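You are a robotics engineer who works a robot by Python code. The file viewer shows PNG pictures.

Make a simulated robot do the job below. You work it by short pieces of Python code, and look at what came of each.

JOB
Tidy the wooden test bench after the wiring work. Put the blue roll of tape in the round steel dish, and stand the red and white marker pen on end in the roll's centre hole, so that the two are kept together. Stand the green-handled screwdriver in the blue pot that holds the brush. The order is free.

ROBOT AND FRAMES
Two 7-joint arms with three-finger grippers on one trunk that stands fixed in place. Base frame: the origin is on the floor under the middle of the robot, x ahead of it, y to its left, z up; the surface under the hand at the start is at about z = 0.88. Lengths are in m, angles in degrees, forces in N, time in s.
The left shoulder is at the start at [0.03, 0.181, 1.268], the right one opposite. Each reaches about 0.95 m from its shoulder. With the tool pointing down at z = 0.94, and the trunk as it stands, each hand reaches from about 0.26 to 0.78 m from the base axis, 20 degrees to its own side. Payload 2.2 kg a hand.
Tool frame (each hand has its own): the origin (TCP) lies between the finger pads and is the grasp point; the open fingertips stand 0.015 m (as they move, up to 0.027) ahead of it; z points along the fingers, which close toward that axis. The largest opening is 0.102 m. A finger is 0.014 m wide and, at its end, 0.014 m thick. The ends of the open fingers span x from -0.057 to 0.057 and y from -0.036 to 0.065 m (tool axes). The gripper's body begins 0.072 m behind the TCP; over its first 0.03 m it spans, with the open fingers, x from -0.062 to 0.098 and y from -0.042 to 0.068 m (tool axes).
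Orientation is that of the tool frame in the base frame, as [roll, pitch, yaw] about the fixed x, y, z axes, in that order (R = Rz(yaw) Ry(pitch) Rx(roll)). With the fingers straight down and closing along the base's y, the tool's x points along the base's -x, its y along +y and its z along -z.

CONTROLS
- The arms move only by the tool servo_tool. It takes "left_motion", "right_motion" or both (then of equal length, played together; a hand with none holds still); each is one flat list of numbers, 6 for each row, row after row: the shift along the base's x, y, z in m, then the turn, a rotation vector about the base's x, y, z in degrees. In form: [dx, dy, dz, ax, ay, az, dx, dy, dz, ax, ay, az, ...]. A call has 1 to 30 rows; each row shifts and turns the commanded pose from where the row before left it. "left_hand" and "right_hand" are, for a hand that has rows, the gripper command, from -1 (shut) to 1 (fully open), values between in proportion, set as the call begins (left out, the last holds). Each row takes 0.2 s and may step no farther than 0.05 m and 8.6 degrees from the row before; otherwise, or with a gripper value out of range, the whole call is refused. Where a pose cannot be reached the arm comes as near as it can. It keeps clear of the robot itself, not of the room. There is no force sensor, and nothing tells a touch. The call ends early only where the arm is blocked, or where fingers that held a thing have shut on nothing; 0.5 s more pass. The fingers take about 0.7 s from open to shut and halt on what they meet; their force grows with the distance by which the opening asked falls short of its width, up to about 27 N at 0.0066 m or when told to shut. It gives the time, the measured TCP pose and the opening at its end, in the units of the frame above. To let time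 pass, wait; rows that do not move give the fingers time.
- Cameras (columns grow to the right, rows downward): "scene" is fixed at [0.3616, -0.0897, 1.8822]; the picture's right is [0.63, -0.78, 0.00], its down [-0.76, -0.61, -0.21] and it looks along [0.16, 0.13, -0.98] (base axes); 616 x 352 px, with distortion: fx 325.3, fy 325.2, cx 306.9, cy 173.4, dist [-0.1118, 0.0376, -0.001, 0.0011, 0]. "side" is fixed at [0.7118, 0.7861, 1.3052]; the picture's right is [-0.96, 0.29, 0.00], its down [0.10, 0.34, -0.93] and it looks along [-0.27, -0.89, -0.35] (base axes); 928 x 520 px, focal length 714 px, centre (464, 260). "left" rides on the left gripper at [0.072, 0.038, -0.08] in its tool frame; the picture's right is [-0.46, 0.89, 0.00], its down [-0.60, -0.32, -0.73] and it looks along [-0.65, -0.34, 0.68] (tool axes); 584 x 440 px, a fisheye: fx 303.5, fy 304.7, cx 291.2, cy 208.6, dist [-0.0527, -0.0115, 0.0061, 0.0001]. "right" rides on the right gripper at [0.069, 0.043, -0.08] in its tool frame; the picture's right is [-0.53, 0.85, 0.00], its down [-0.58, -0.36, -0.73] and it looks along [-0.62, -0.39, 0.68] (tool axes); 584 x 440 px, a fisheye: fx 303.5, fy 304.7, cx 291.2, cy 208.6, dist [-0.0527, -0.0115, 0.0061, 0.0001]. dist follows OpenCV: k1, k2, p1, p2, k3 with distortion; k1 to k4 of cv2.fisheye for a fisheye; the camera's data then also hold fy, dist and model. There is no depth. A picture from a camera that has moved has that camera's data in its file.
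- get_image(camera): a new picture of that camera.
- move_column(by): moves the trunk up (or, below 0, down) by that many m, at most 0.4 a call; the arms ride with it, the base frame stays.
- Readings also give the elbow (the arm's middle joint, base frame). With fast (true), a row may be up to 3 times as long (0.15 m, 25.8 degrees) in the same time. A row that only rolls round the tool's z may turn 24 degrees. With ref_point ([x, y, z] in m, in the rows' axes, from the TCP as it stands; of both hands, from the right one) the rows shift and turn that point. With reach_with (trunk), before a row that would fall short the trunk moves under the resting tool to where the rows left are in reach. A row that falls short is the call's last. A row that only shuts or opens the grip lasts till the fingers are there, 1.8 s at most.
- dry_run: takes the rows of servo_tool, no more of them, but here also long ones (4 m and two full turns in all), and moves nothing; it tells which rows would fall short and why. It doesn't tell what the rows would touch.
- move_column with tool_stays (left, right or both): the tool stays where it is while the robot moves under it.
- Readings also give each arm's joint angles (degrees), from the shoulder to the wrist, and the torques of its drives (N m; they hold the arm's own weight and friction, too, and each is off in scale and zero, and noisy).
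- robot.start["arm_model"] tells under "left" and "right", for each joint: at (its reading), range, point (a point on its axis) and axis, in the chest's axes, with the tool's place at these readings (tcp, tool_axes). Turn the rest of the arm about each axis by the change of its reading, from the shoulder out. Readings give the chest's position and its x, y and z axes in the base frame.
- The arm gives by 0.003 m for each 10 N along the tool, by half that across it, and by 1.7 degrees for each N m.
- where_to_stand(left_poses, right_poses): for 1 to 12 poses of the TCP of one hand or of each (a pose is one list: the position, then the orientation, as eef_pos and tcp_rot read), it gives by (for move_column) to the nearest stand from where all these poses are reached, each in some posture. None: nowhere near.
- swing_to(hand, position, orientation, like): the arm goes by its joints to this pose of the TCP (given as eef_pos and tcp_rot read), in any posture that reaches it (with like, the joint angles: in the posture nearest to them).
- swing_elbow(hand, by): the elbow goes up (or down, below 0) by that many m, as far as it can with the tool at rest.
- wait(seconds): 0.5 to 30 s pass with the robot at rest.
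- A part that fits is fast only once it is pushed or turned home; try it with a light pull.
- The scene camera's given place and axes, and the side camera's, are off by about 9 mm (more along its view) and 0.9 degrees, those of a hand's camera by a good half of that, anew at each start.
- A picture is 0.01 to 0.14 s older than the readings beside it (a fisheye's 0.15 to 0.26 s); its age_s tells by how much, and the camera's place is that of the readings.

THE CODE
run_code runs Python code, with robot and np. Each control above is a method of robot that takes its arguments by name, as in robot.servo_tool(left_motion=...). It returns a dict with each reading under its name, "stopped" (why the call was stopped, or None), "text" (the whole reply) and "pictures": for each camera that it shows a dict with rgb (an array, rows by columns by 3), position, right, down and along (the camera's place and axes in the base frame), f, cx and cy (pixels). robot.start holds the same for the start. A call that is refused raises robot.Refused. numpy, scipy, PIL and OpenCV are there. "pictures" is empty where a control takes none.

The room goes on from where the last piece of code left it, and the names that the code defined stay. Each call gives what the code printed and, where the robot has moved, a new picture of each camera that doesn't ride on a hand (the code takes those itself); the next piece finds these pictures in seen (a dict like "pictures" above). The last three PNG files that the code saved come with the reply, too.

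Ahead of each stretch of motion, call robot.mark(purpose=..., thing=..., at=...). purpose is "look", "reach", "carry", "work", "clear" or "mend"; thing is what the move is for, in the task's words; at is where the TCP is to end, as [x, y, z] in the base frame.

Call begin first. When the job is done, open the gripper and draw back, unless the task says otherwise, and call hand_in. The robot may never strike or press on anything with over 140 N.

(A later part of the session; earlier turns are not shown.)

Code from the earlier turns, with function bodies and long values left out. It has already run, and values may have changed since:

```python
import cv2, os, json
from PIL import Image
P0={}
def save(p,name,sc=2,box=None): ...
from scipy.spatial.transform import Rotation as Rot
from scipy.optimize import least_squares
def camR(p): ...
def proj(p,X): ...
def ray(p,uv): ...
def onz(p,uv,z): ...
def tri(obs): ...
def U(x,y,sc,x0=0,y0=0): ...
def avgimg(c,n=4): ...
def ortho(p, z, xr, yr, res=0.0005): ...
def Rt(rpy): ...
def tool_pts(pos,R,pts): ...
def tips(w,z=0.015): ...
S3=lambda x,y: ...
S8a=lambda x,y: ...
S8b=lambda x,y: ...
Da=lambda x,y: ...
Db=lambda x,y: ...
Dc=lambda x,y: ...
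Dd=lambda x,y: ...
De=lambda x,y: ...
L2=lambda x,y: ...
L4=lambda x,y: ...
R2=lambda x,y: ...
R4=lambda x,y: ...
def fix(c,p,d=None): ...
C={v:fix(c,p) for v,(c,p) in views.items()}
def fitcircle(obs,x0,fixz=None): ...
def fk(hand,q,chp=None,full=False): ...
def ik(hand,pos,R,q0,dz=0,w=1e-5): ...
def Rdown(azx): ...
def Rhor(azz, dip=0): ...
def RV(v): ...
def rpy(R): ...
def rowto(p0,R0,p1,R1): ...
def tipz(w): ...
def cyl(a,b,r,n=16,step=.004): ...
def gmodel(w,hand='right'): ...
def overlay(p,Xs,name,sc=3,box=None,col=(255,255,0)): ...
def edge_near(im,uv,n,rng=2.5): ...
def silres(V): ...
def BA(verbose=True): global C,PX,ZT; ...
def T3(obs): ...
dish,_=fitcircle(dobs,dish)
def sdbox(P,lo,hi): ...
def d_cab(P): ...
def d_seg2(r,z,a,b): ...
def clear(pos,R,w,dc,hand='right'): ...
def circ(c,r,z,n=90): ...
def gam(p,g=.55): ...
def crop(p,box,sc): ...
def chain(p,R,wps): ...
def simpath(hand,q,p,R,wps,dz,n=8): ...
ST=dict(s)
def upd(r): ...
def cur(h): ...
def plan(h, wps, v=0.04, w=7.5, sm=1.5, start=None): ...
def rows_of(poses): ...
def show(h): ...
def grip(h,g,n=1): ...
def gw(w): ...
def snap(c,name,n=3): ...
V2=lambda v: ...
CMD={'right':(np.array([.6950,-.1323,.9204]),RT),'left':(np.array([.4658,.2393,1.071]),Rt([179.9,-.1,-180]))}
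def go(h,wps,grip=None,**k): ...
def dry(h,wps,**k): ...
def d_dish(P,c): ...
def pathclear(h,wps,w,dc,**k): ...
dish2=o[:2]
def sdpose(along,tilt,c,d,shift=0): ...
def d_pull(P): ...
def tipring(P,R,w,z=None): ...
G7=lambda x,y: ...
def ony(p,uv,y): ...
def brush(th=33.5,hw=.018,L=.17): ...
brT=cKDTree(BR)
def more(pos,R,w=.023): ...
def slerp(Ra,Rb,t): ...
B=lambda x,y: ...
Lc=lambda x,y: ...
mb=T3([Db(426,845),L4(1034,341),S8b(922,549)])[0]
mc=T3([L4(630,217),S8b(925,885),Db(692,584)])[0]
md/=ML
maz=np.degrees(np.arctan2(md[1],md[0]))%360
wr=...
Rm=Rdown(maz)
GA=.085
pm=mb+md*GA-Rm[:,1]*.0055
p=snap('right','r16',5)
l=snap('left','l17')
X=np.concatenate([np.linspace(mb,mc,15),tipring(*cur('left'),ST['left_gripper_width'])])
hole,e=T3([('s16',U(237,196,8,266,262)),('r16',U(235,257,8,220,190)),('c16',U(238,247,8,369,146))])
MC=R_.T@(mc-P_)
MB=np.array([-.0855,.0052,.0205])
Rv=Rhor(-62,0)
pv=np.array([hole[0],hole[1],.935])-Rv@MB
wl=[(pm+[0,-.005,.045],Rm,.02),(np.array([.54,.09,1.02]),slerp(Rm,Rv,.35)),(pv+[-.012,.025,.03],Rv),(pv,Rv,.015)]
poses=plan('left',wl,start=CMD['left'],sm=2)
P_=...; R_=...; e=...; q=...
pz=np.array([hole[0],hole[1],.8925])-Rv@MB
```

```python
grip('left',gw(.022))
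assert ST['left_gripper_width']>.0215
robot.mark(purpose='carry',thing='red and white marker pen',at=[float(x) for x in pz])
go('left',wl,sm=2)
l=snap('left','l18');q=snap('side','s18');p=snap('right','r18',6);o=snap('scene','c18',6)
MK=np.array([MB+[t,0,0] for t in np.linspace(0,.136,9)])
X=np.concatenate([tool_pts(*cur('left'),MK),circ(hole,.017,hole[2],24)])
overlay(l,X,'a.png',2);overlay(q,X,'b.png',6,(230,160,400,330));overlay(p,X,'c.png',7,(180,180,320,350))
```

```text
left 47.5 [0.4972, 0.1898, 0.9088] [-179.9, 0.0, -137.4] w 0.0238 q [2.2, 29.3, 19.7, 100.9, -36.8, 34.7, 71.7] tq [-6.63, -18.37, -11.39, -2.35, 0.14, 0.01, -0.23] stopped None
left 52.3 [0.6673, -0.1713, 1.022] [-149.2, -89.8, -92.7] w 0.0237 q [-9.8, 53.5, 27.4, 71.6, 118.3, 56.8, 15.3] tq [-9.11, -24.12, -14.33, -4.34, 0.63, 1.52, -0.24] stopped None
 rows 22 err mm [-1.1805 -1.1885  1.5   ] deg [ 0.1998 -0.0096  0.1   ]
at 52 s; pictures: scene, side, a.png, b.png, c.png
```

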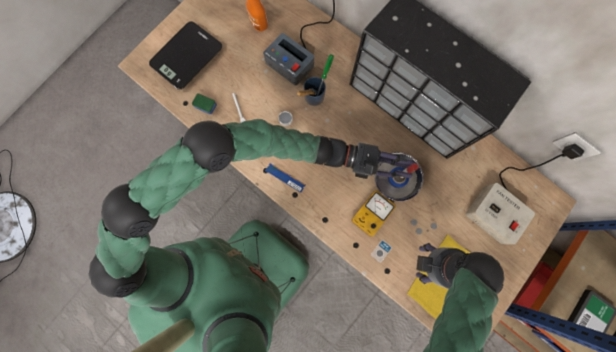

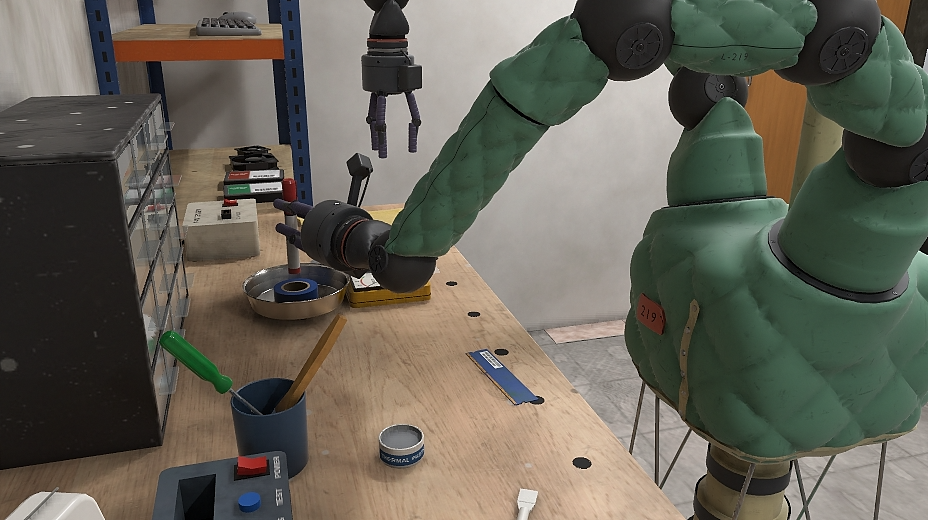

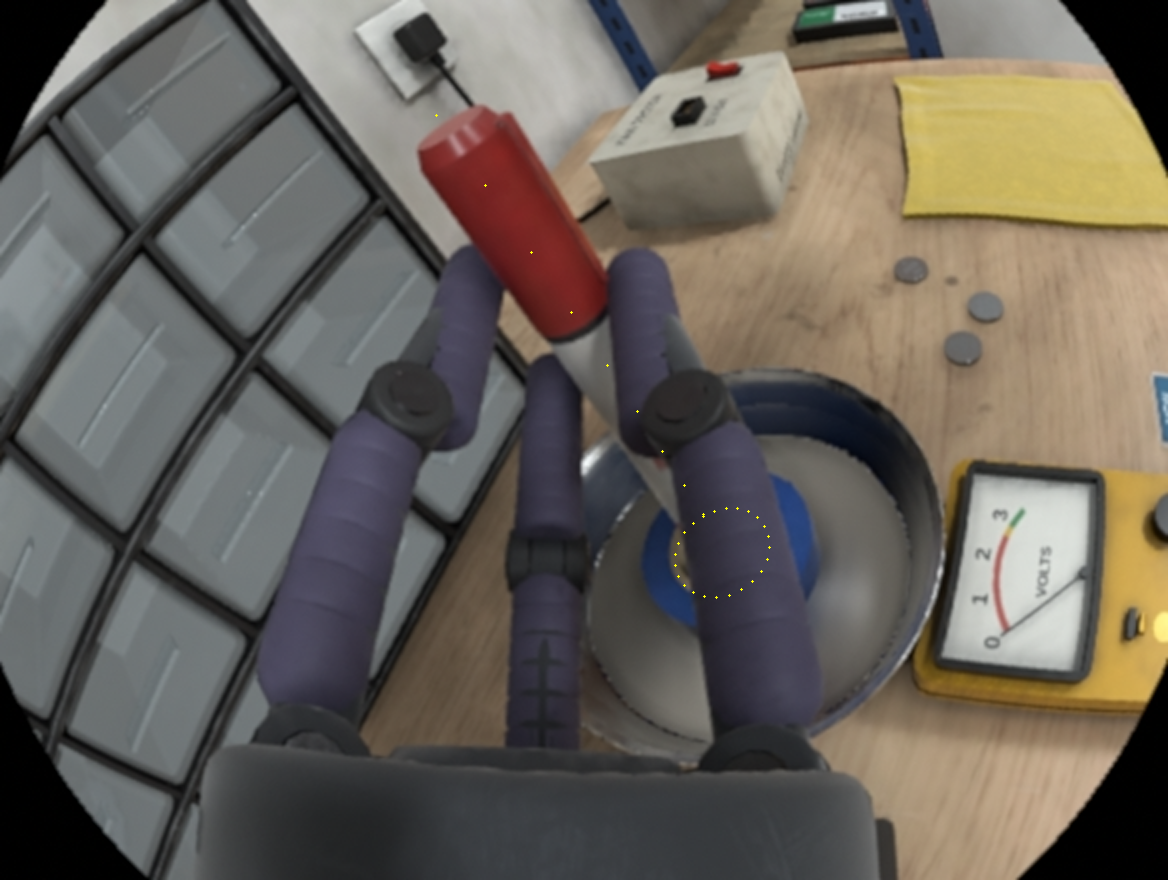

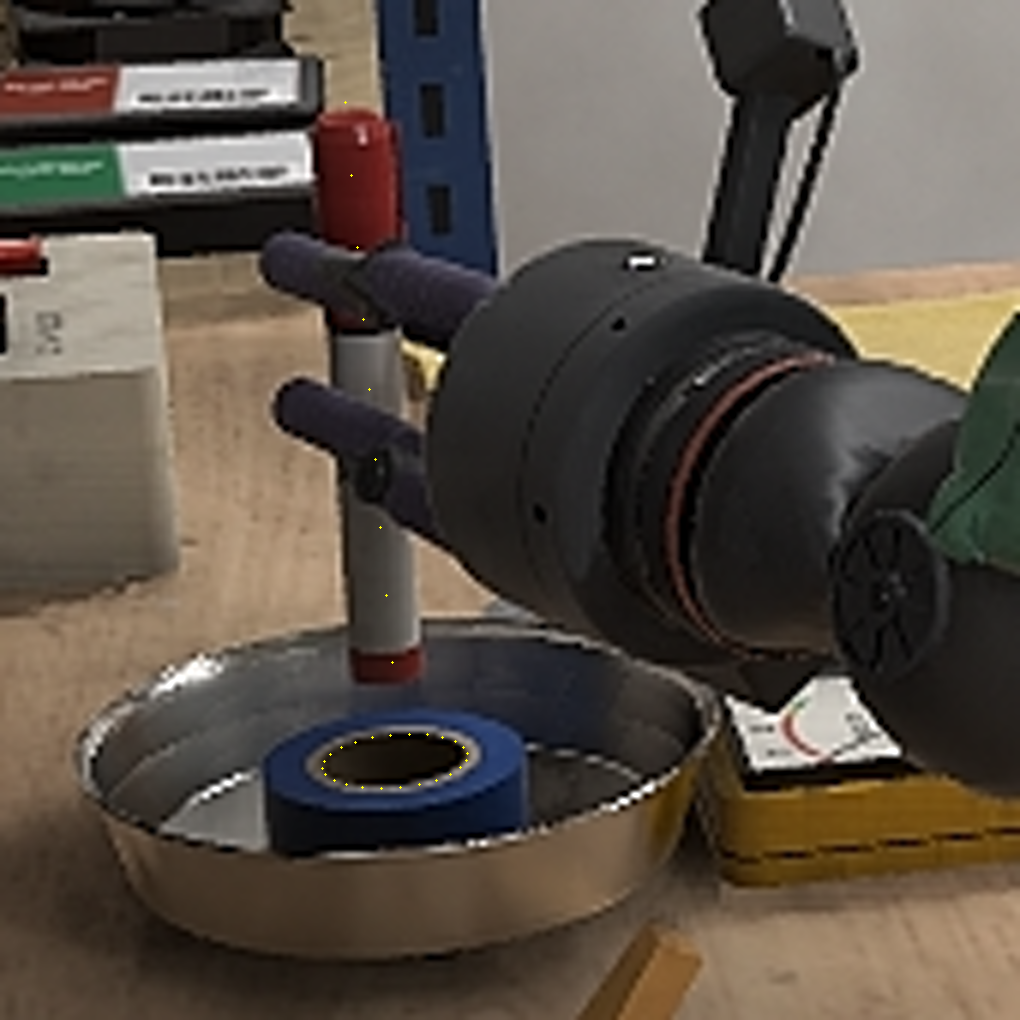

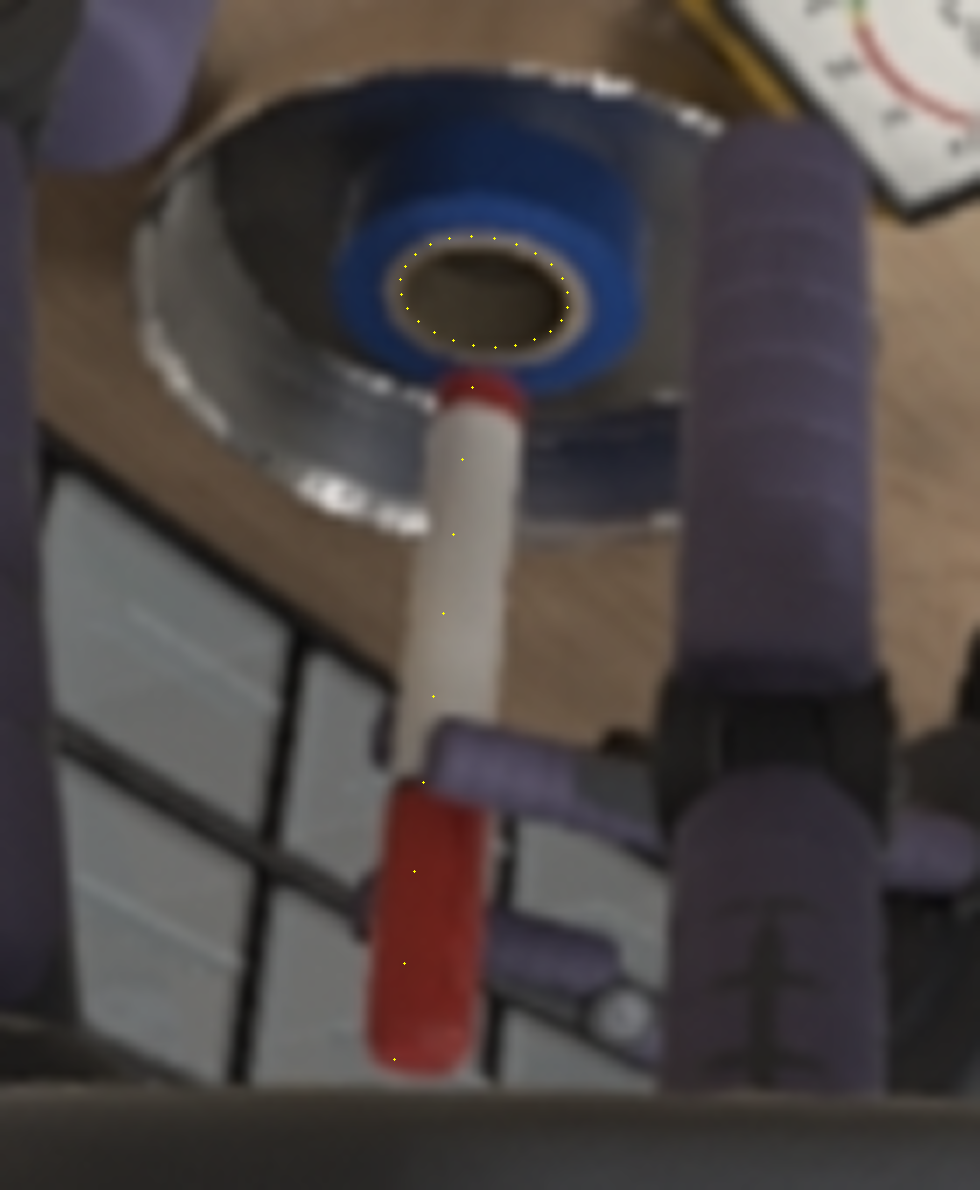

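```python
def fitaxis(obs,x0,zref):
    def res(x):
        A=np.array([x[0],x[1],zref]);d=np.array([x[2],x[3],1.]);d/=np.linalg.norm(d);r=[]
        for v,uv,k in obs:
            p=C[v];n=np.cross(ray(p,uv),d);n/=np.linalg.norm(n);r.append(abs((A-p['position'])@n)-x[4+k])
        return np.array(r)*1000
    o=least_squares(res,x0,x_scale=.01,loss='soft_l1',f_scale=.3);return o.x,o.fun
E=lambda v,uv,k,n=(1,0):(v,edge_near(C[v]['rgb'],uv,n,1.2),k)
Sx=lambda x,y:U(x,y,6,230,160);Rx=lambda x,y:U(x,y,7,180,180)
obs=[E('s18',Sx(*a),0) for a in ((331,355),(402,360),(342,520),(345,560),(414,560),(348,600),(417,600),(406,400))]+[E('s18',Sx(*a),1) for a in ((316,160),(319,205))]
obs+=[E('r18',Rx(*a),0) for a in ((427,450),(519,460),(516,500),(412,580),(506,590),(404,660),(499,670))]+[E('r18',Rx(*a),1) for a in ((385,830),(484,860),(369,970),(476,990),(367,1020),(472,1030))]
x,e=fitaxis(obs,[.673,-.191,0,0,.009,.009],.935);print(x,np.degrees(x[2:4]),e)
# foot height: lowest outline point is the near edge of the end face
for v,uv in (('s18',edge_near(C['s18']['rgb'],Sx(388,683),(0,1),1.2)),('r18',edge_near(C['r18']['rgb'],Rx(484,368),(0,1),1.2))):
    p=C[v];d=ray(p,uv);hd=np.linalg.norm(x[:2]-p['position'][:2])-.0082;print(v,p['position'][2]+d[2]*hd/np.linalg.norm(d[:2]))
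for v,uv in (('s16',U(237,196,8,266,262)),('r16',U(235,257,8,220,190))):
    p=C[v if v[0]=='s' else 'r18'];d=ray(p,uv);hd=np.linalg.norm(hole[:2]-p['position'][:2]);print('tape top',v,p['position'][2]+d[2]*hd/np.linalg.norm(d[:2]))
print(T3([('s18',Sx(395,760)),('r18',Rx(486,298))]))
```

```text
[ 0.6741 -0.1881 -0.018   0.0112  0.0084  0.0092] [-1.0322  0.6422] [-0.1957 -0.1907 -0.3475 -0.0193 -0.7335 -0.2351 -1.2848  0.5775 -0.0899  0.5685  0.1755  0.9469  0.7229  0.1658 -0.2038  0.4757  0.1245 -0.0964
 -1.5208 -0.0753  0.2303  0.0343  0.0647]
s18 0.9355787689978134
r18 0.936070651158453
tape top s16 0.9121106610057115
tape top r16 0.912054410916251
(array([ 0.6735, -0.1896,  0.9122]), array([-0.0054, -0.0029,  0.0052, -0.0032]))
at 52 s; pictures: none, as the robot has not moved
```

```python
foot=np.array([x[0],x[1],.9357]);d=np.array([x[2],x[3],1.]);d/=np.linalg.norm(d)
Rc=Rot.from_rotvec(np.cross(d,[0,0,1.])).as_matrix()
P0c,R0c=CMD['left'];goal=np.array([.6735,-.1896,.8928])
Pn=goal+Rc@(P0c-foot);Rn=Rc@R0c
go('left',[(Pn+[0,0,.022],Rn,.01),(Pn+[0,0,.005],Rn,.007),(Pn,Rn,.003)])
l=snap('left','l19');q=snap('side','s19');p=snap('right','r19',6)
X=np.concatenate([np.linspace(goal,goal+[0,0,.134],9),circ(hole,.017,hole[2],24)])
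overlay(l,X,'a.png',2);overlay(q,X,'b.png',6,(230,160,400,330));overlay(p,X,'c.png',7,(180,180,320,350))
```

```text
left 54.1 [0.6681, -0.1734, 0.9804] [139.7, -88.8, -21.7] w 0.0237 q [-8.6, 58.7, 27.4, 67.9, 117.6, 57.3, 15.0] tq [-7.21, -22.92, -12.98, -3.58, 0.58, 1.03, -0.29] stopped None
 rows 8 err mm [-1.3265 -0.8534  2.5164] deg [-0.1984  0.083   0.0023]
at 54 s; pictures: scene, side, a.png, b.png, c.png
```

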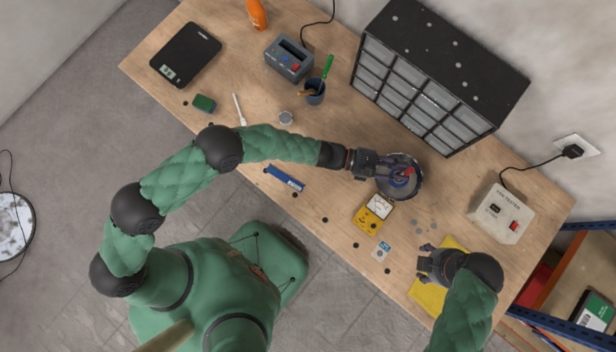

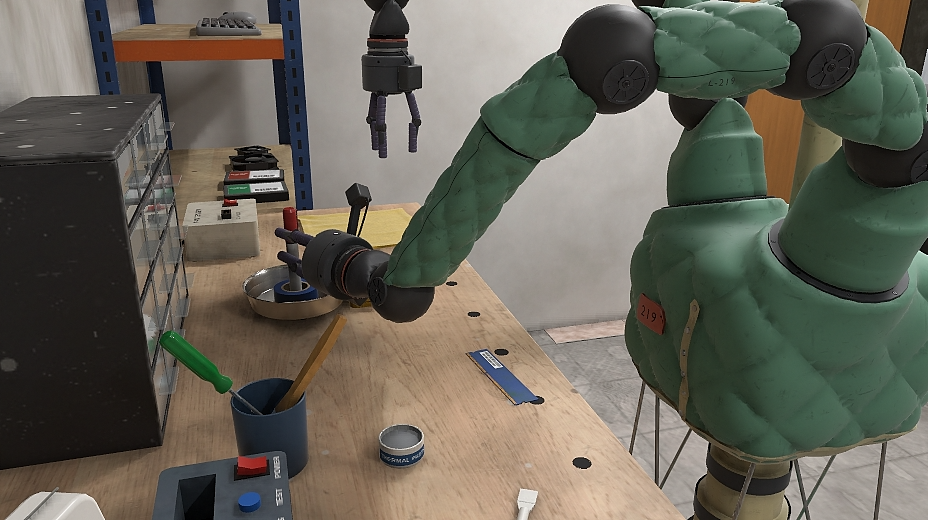

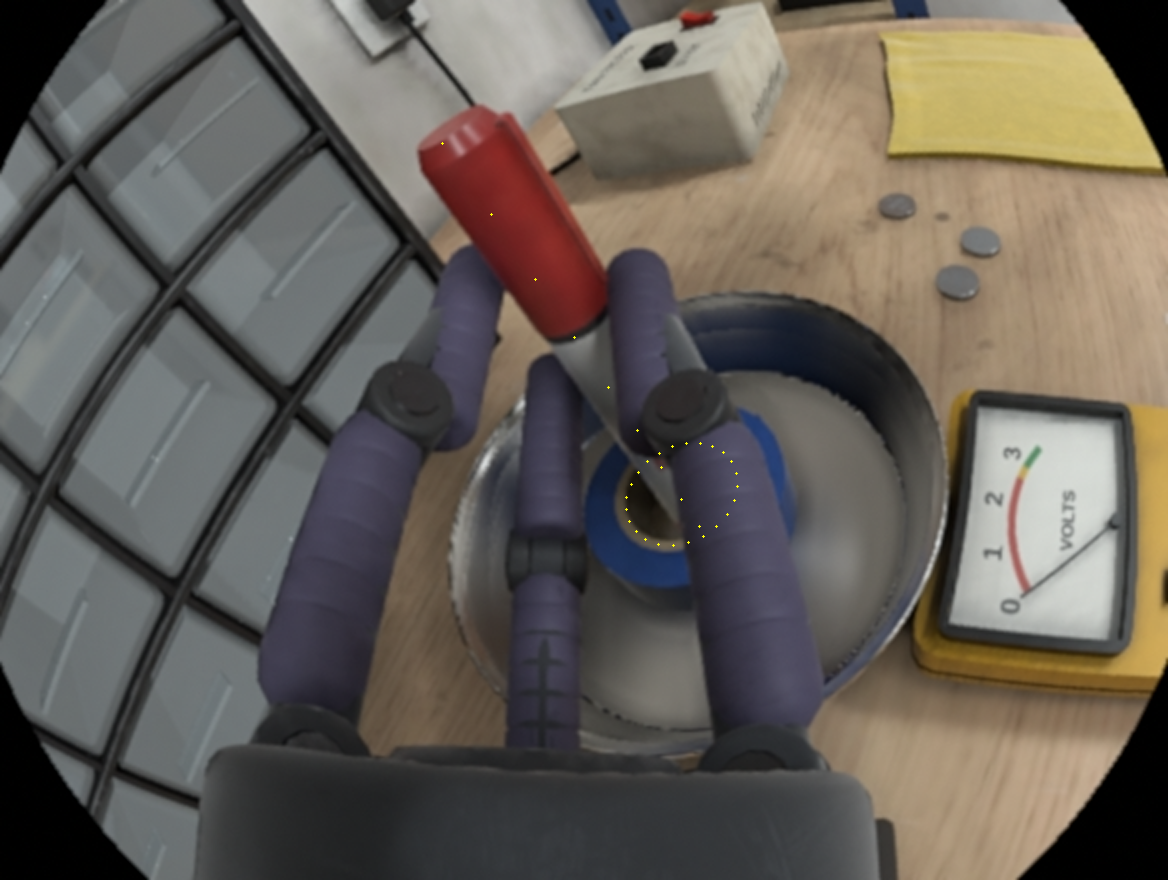

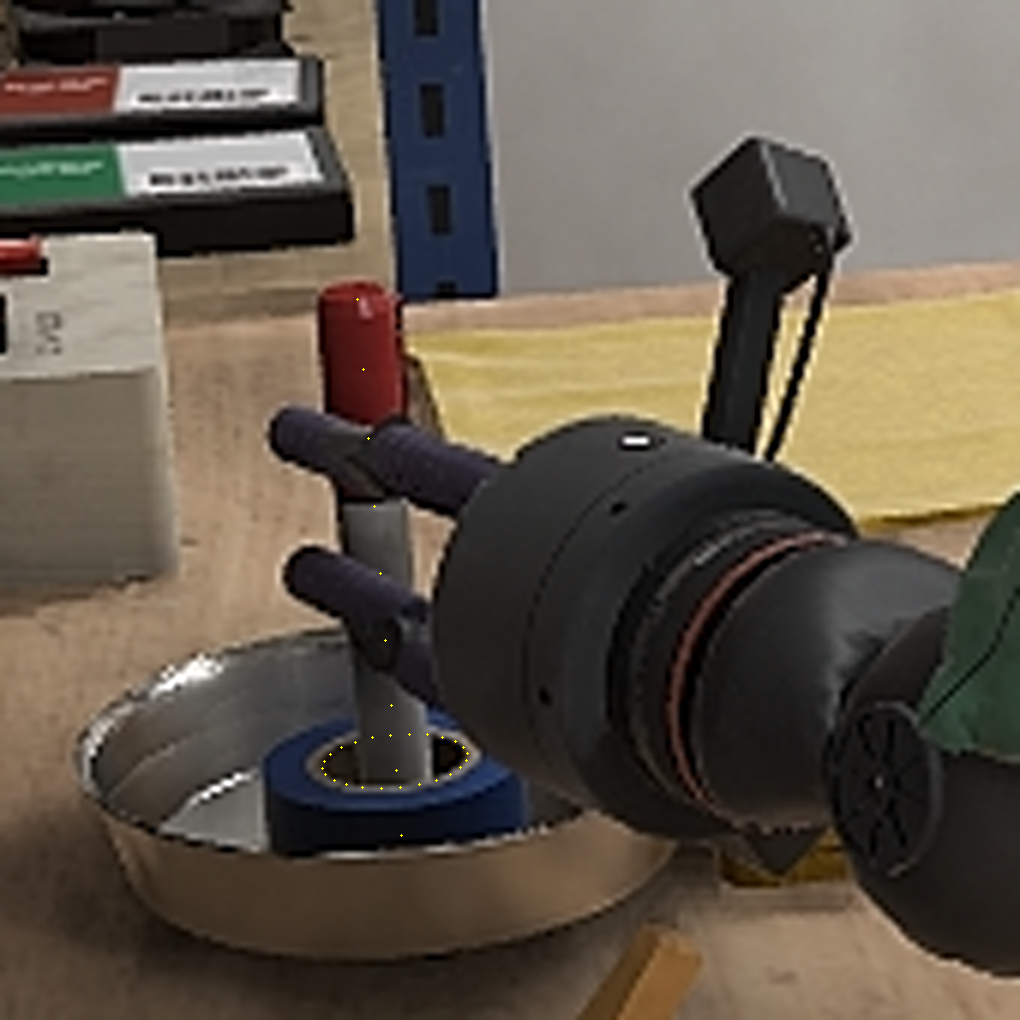

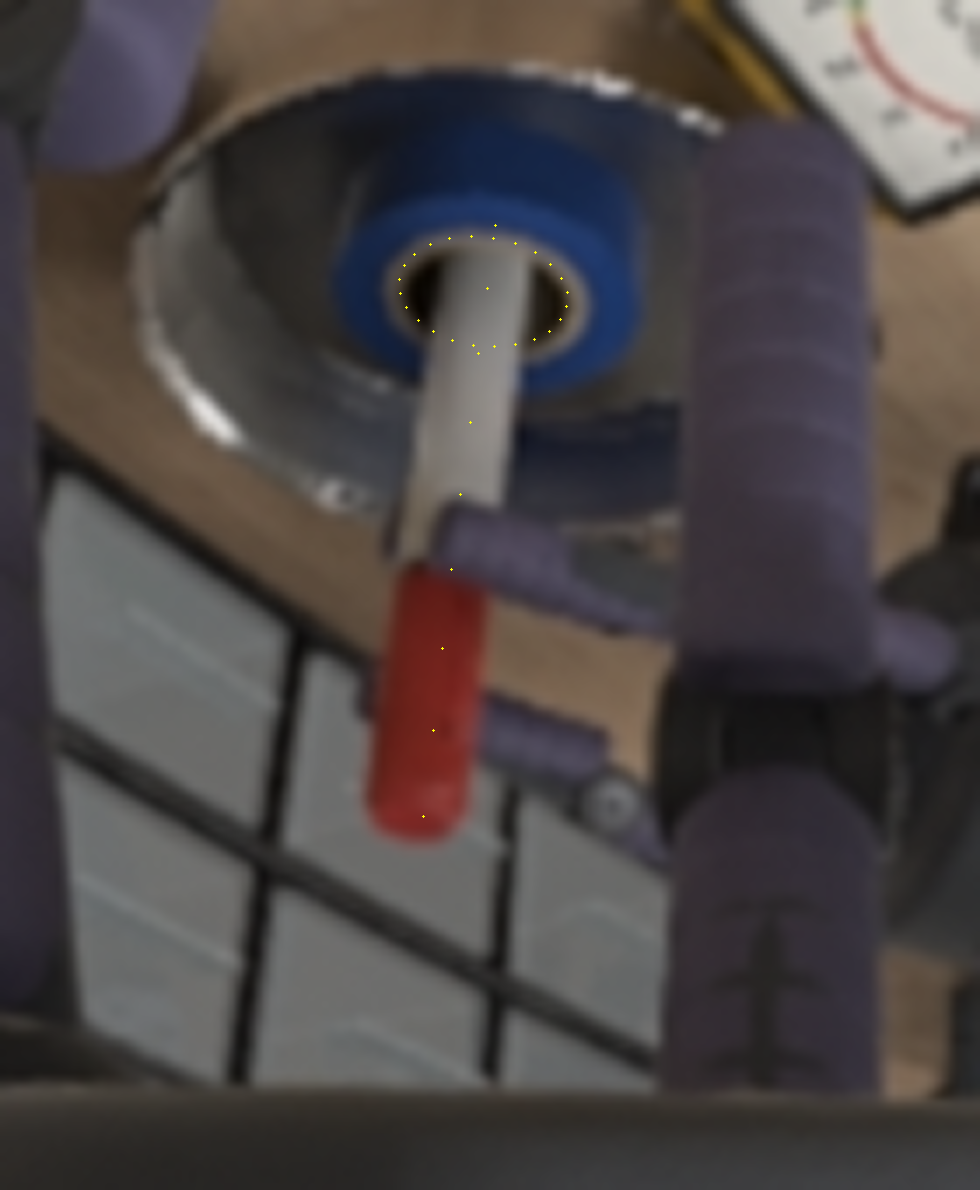

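```python
robot.mark(purpose='clear',thing='red and white marker pen',at=[.52,.12,1.1])
grip('left',gw(.05))
l=snap('left','l20');q=snap('side','s20');p=snap('right','r20',6)
overlay(l,X,'a.png',2);overlay(q,X,'b.png',6,(230,160,400,330));overlay(p,X,'c.png',7,(180,180,320,350))
```

```text
left 55.1 [0.6681, -0.1722, 0.9781] [153.7, -88.6, -35.7] w 0.0478 q [-8.6, 58.7, 27.4, 67.9, 117.6, 57.1, 14.7] tq [-8.96, -25.04, -13.91, -3.73, 0.55, 1.48, -0.26] stopped None
at 56 s; pictures: scene, side, a.png, b.png, c.png
```

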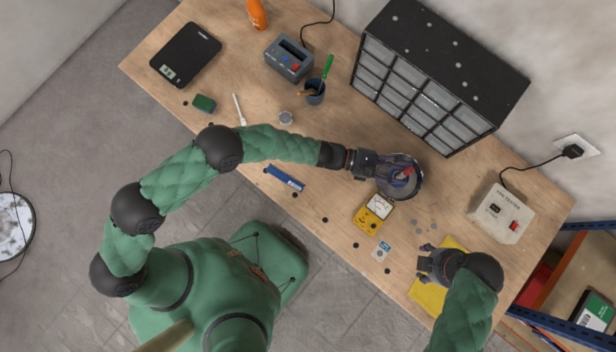

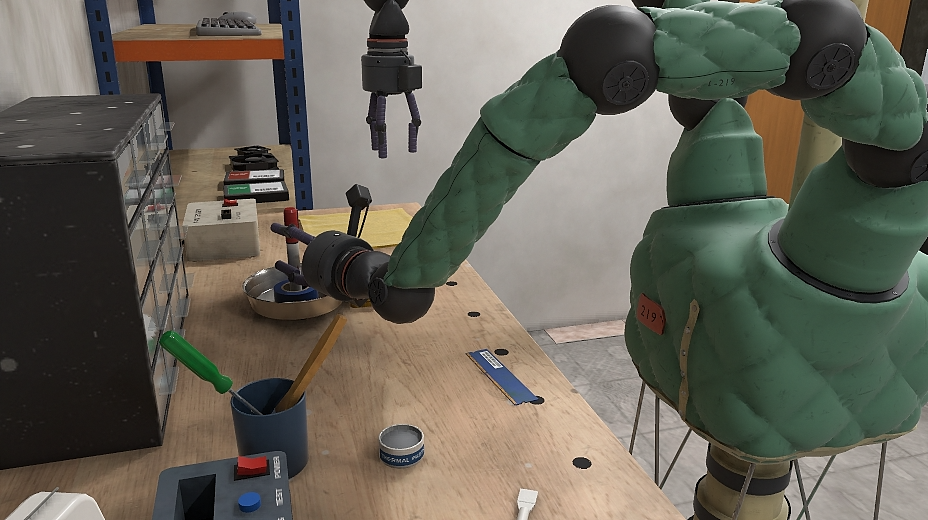

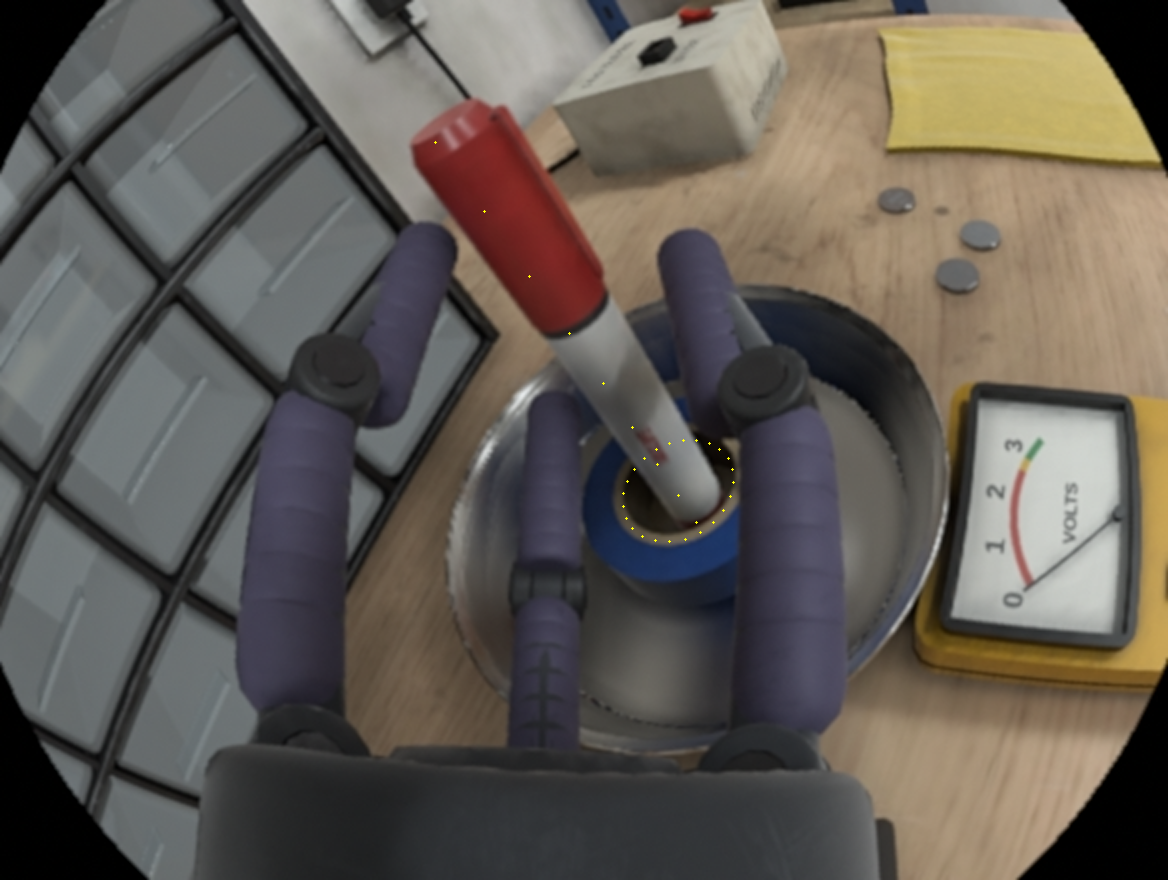

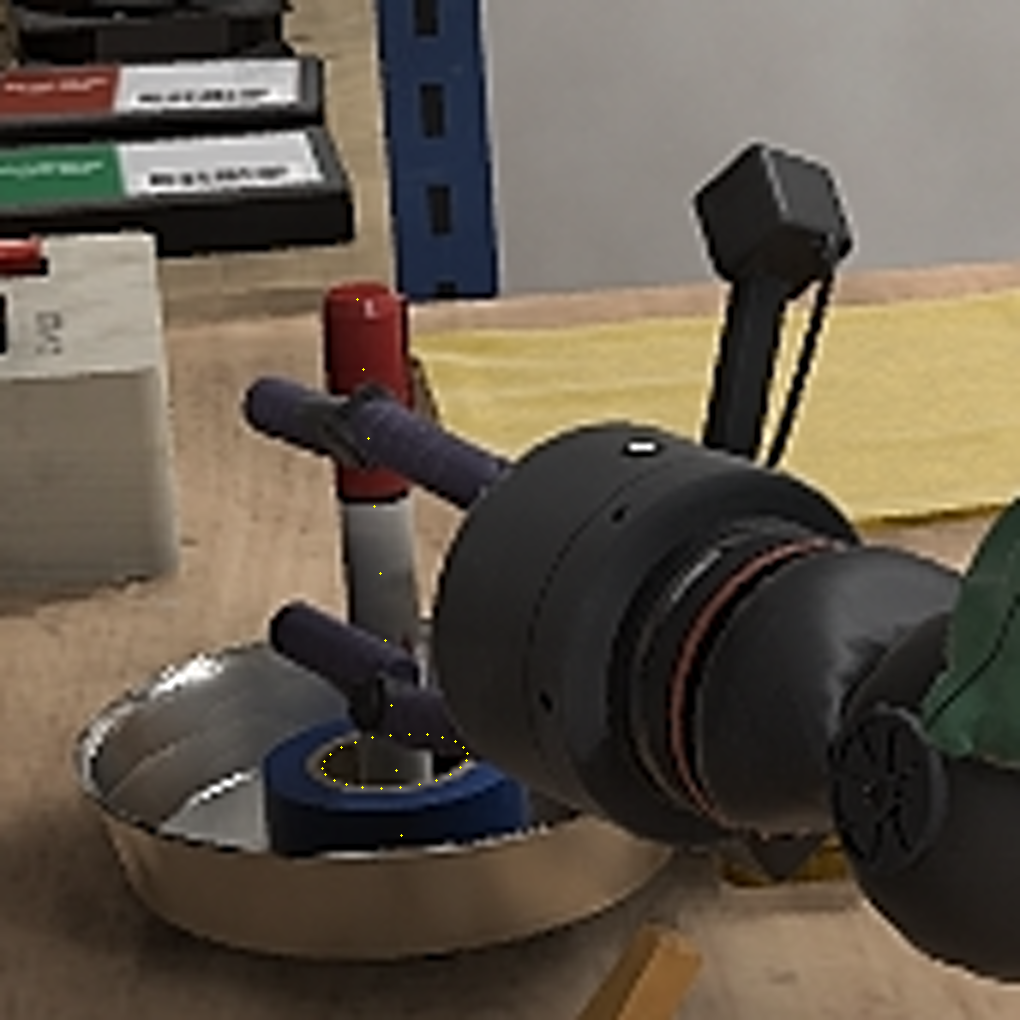

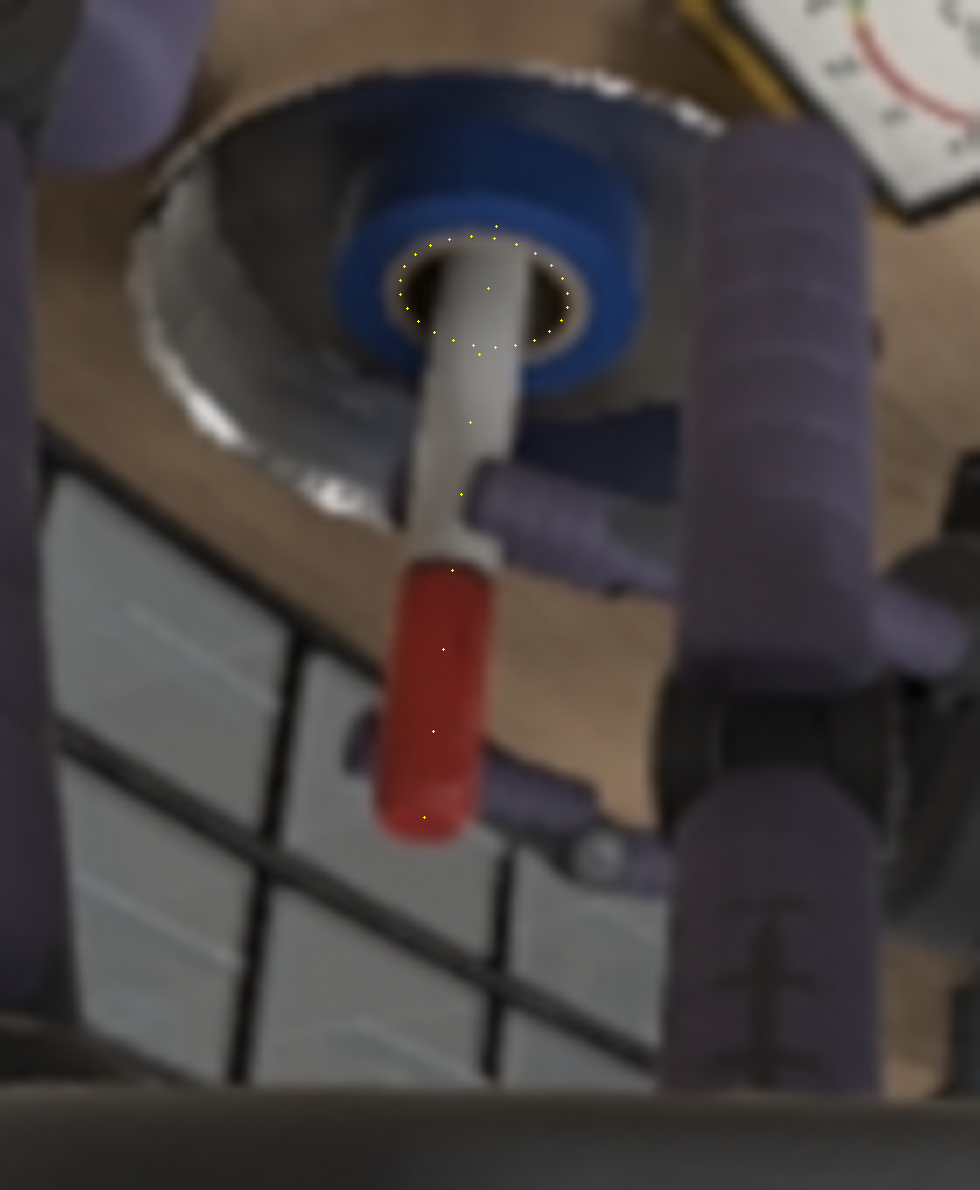

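```python
Pc,Rc=CMD['left']
wo=[(Pc-Rc[:,2]*.035-Rc[:,1]*.003+[0,0,.008],Rc,.012),(Pc-Rc[:,2]*.08+[0,0,.04],Rc,.03),(np.array([.55,.03,1.10]),slerp(Rc,Rm,.35))]
poses=plan('left',wo,start=CMD['left'],sm=2)
cl=min(brT.query(tool_pts(P_,R_,np.concatenate(list(gmodel(.07,'left').values()))))[0].min() for P_,R_ in poses);print(cl,clear(Pc,Rc,.066,dish2,'left'))
r=robot.dry_run(left_motion=rows_of(poses));print(r['text'])
assert 'every row is in reach' in r['text'] and cl>.04
robot.mark(purpose='clear',thing='red and white marker pen',at=[.55,.03,1.10])
go('left',wo,sm=2,grip=gw(.066))
q=snap('side','s21');p=snap('right','r21',4);o=snap('scene','c21',4)
save(q,'a.png',4,(130,190,450,490))
Image.fromarray(np.vstack([crop(P0['scene'],(110,0,580,290),2.5),crop(o,(110,0,580,290),2.5)])).save('b.png')
overlay(p,X,'c.png',6,(180,180,340,350))
```

```text
0.08593655650564143 {'cab': ('f2', np.float64(122.9)), 'pull': ('f2', np.float64(109.3)), 'dish': ('p1', np.float64(15.2)), 'table': ('box', np.float64(39.1))}
every row is in reach
left 58.8 [0.5484, 0.0296, 1.1004] [-154.1, -56.4, -108.7] w 0.0637 q [2.9, 21.2, 19.0, 98.0, 58.0, 48.7, 37.5] tq [-6.51, -17.84, -13.06, -4.69, 1.03, 0.87, -0.16] stopped None
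 rows 13 err mm [-1.6 -0.4  0.4] deg [ 0.0178 -0.0335  0.2772]
at 59 s; pictures: scene, side, a.png, b.png, c.png
```

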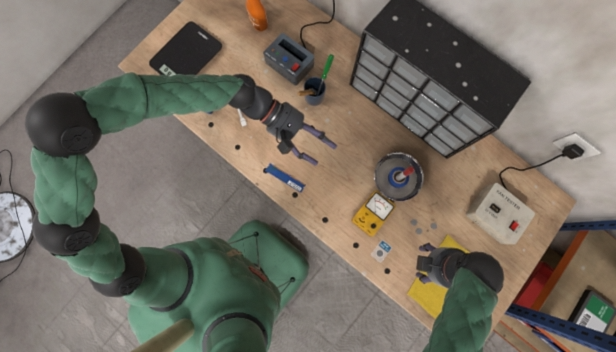

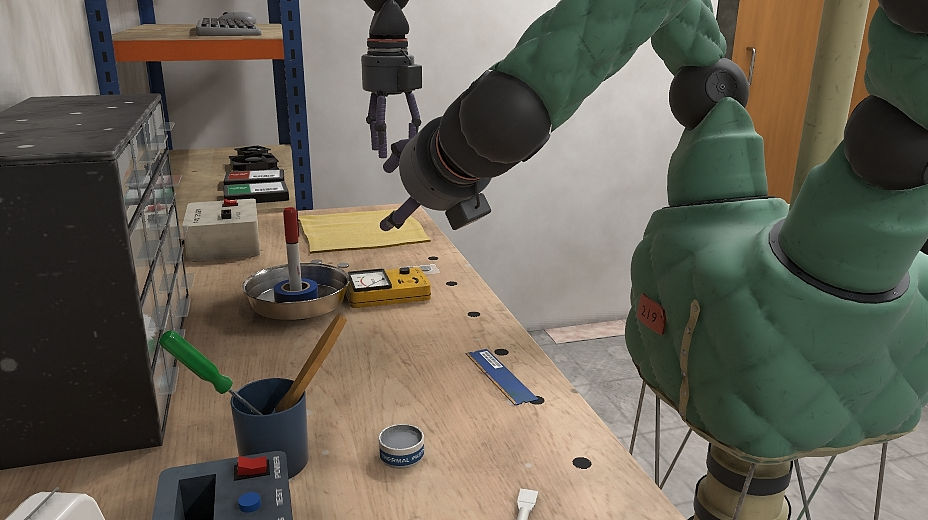

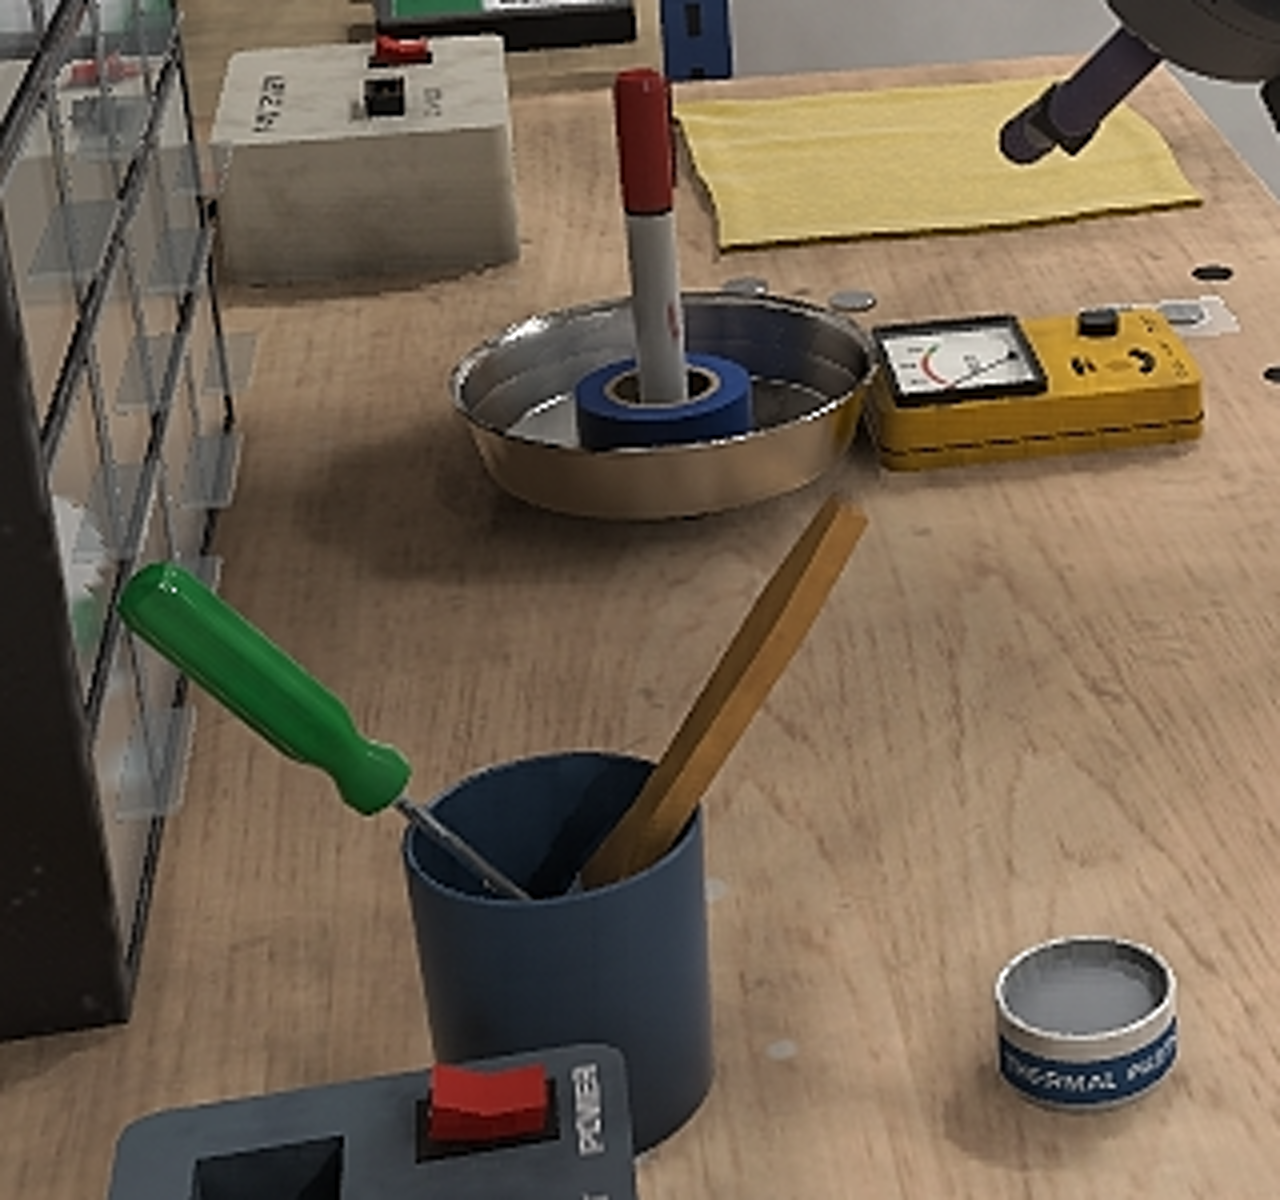

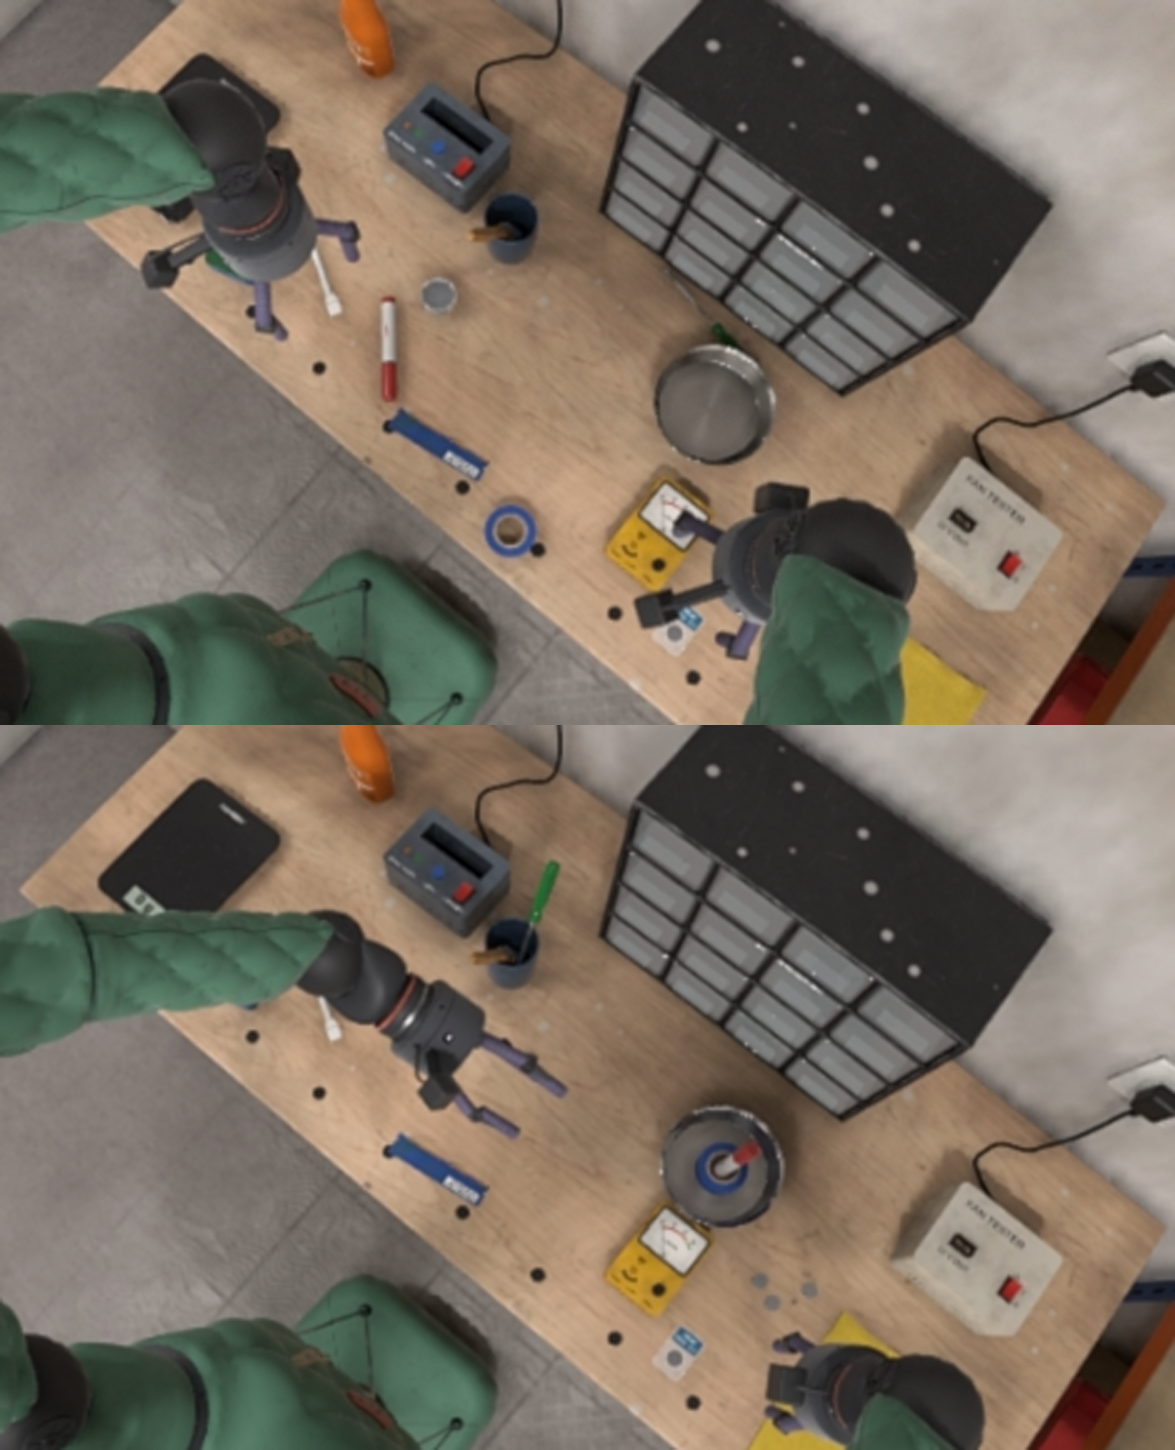

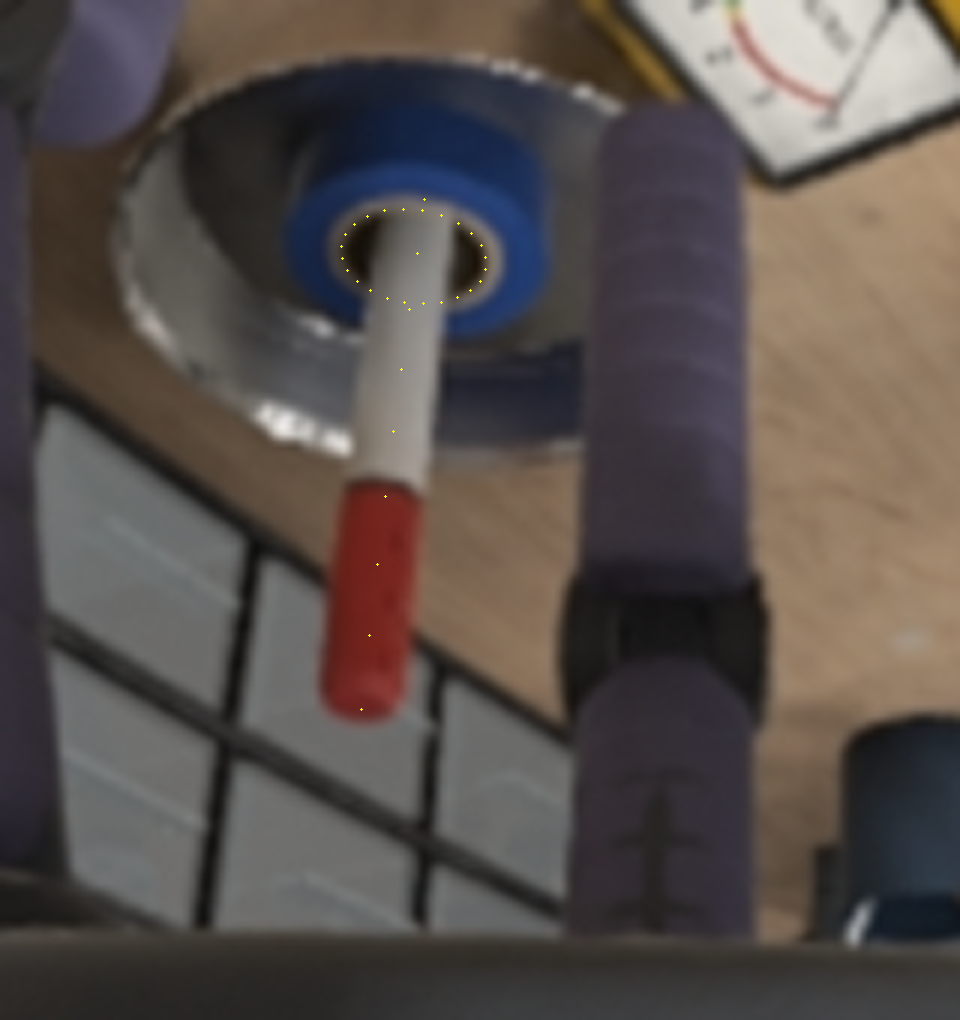

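```python
C['c0']=fix('scene',P0['scene']);C['sd0']=fix('side',P0['side'])
def rimfit(vs,c0):
    obs=[]
    for v in vs:
        Q=proj(C[v],circ(c0,.075,.9203,48));cen=proj(C[v],[c0[0],c0[1],.9203])[0]
        for i,uv in enumerate(Q):
            t=Q[(i+1)%48]-Q[i-1];obs.append((v,edge_near(C[v]['rgb'],uv,(t[1],-t[0]),1.5)))
    o,e=fitcircle(obs,[c0[0],c0[1],.9203,.075],.9203);return o,e.std()
a,ea=rimfit(['c0','sd0'],dish);b,eb=rimfit(['c21','s21'],dish2);print(a,ea,b,eb,'dish moved',np.linalg.norm((a-b)[:2]))
g=lambda v:C[v]['rgb'][325:400,155:240].astype(np.float32).mean(2)
print('screwdriver drift px',cv2.phaseCorrelate(g('s16'),g('s21')))
```

```text
[ 0.7017 -0.1544  0.9203  0.0739] 0.635156196263105 [ 0.6712 -0.188   0.9203  0.0741] 0.7013692839904015 dish moved 0.04535970932704957
screwdriver drift px ((-0.016210101124109144, 0.5458288498296682), 0.9848488884678593)
at 59 s; pictures: none, as the robot has not moved
```

```python
print('self',cv2.phaseCorrelate(g('s16'),g('s16')))
def gc(v):
    im=C[v]['rgb'][320:400,150:245].astype(float);m=np.clip(im[...,1]-im[...,0]-10,0,20);yy,xx=np.indices(m.shape);return (xx*m).sum()/m.sum(),(yy*m).sum()/m.sum()
print([gc(v) for v in ('s15','s16','s18','s21')])
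```

```text
self ((0.0, 0.5), 1.0)
[(np.float64(43.417490802308706), np.float64(39.31059506531204)), (np.float64(43.86746828314949), np.float64(39.519394481433636)), (np.float64(43.86836406588359), np.float64(39.551184460922634)), (np.float64(43.73765483346063), np.float64(39.47760103609737))]
at 59 s; pictures: none, as the robot has not moved
```

Request:
hand_in()

```text
Handed in.
```

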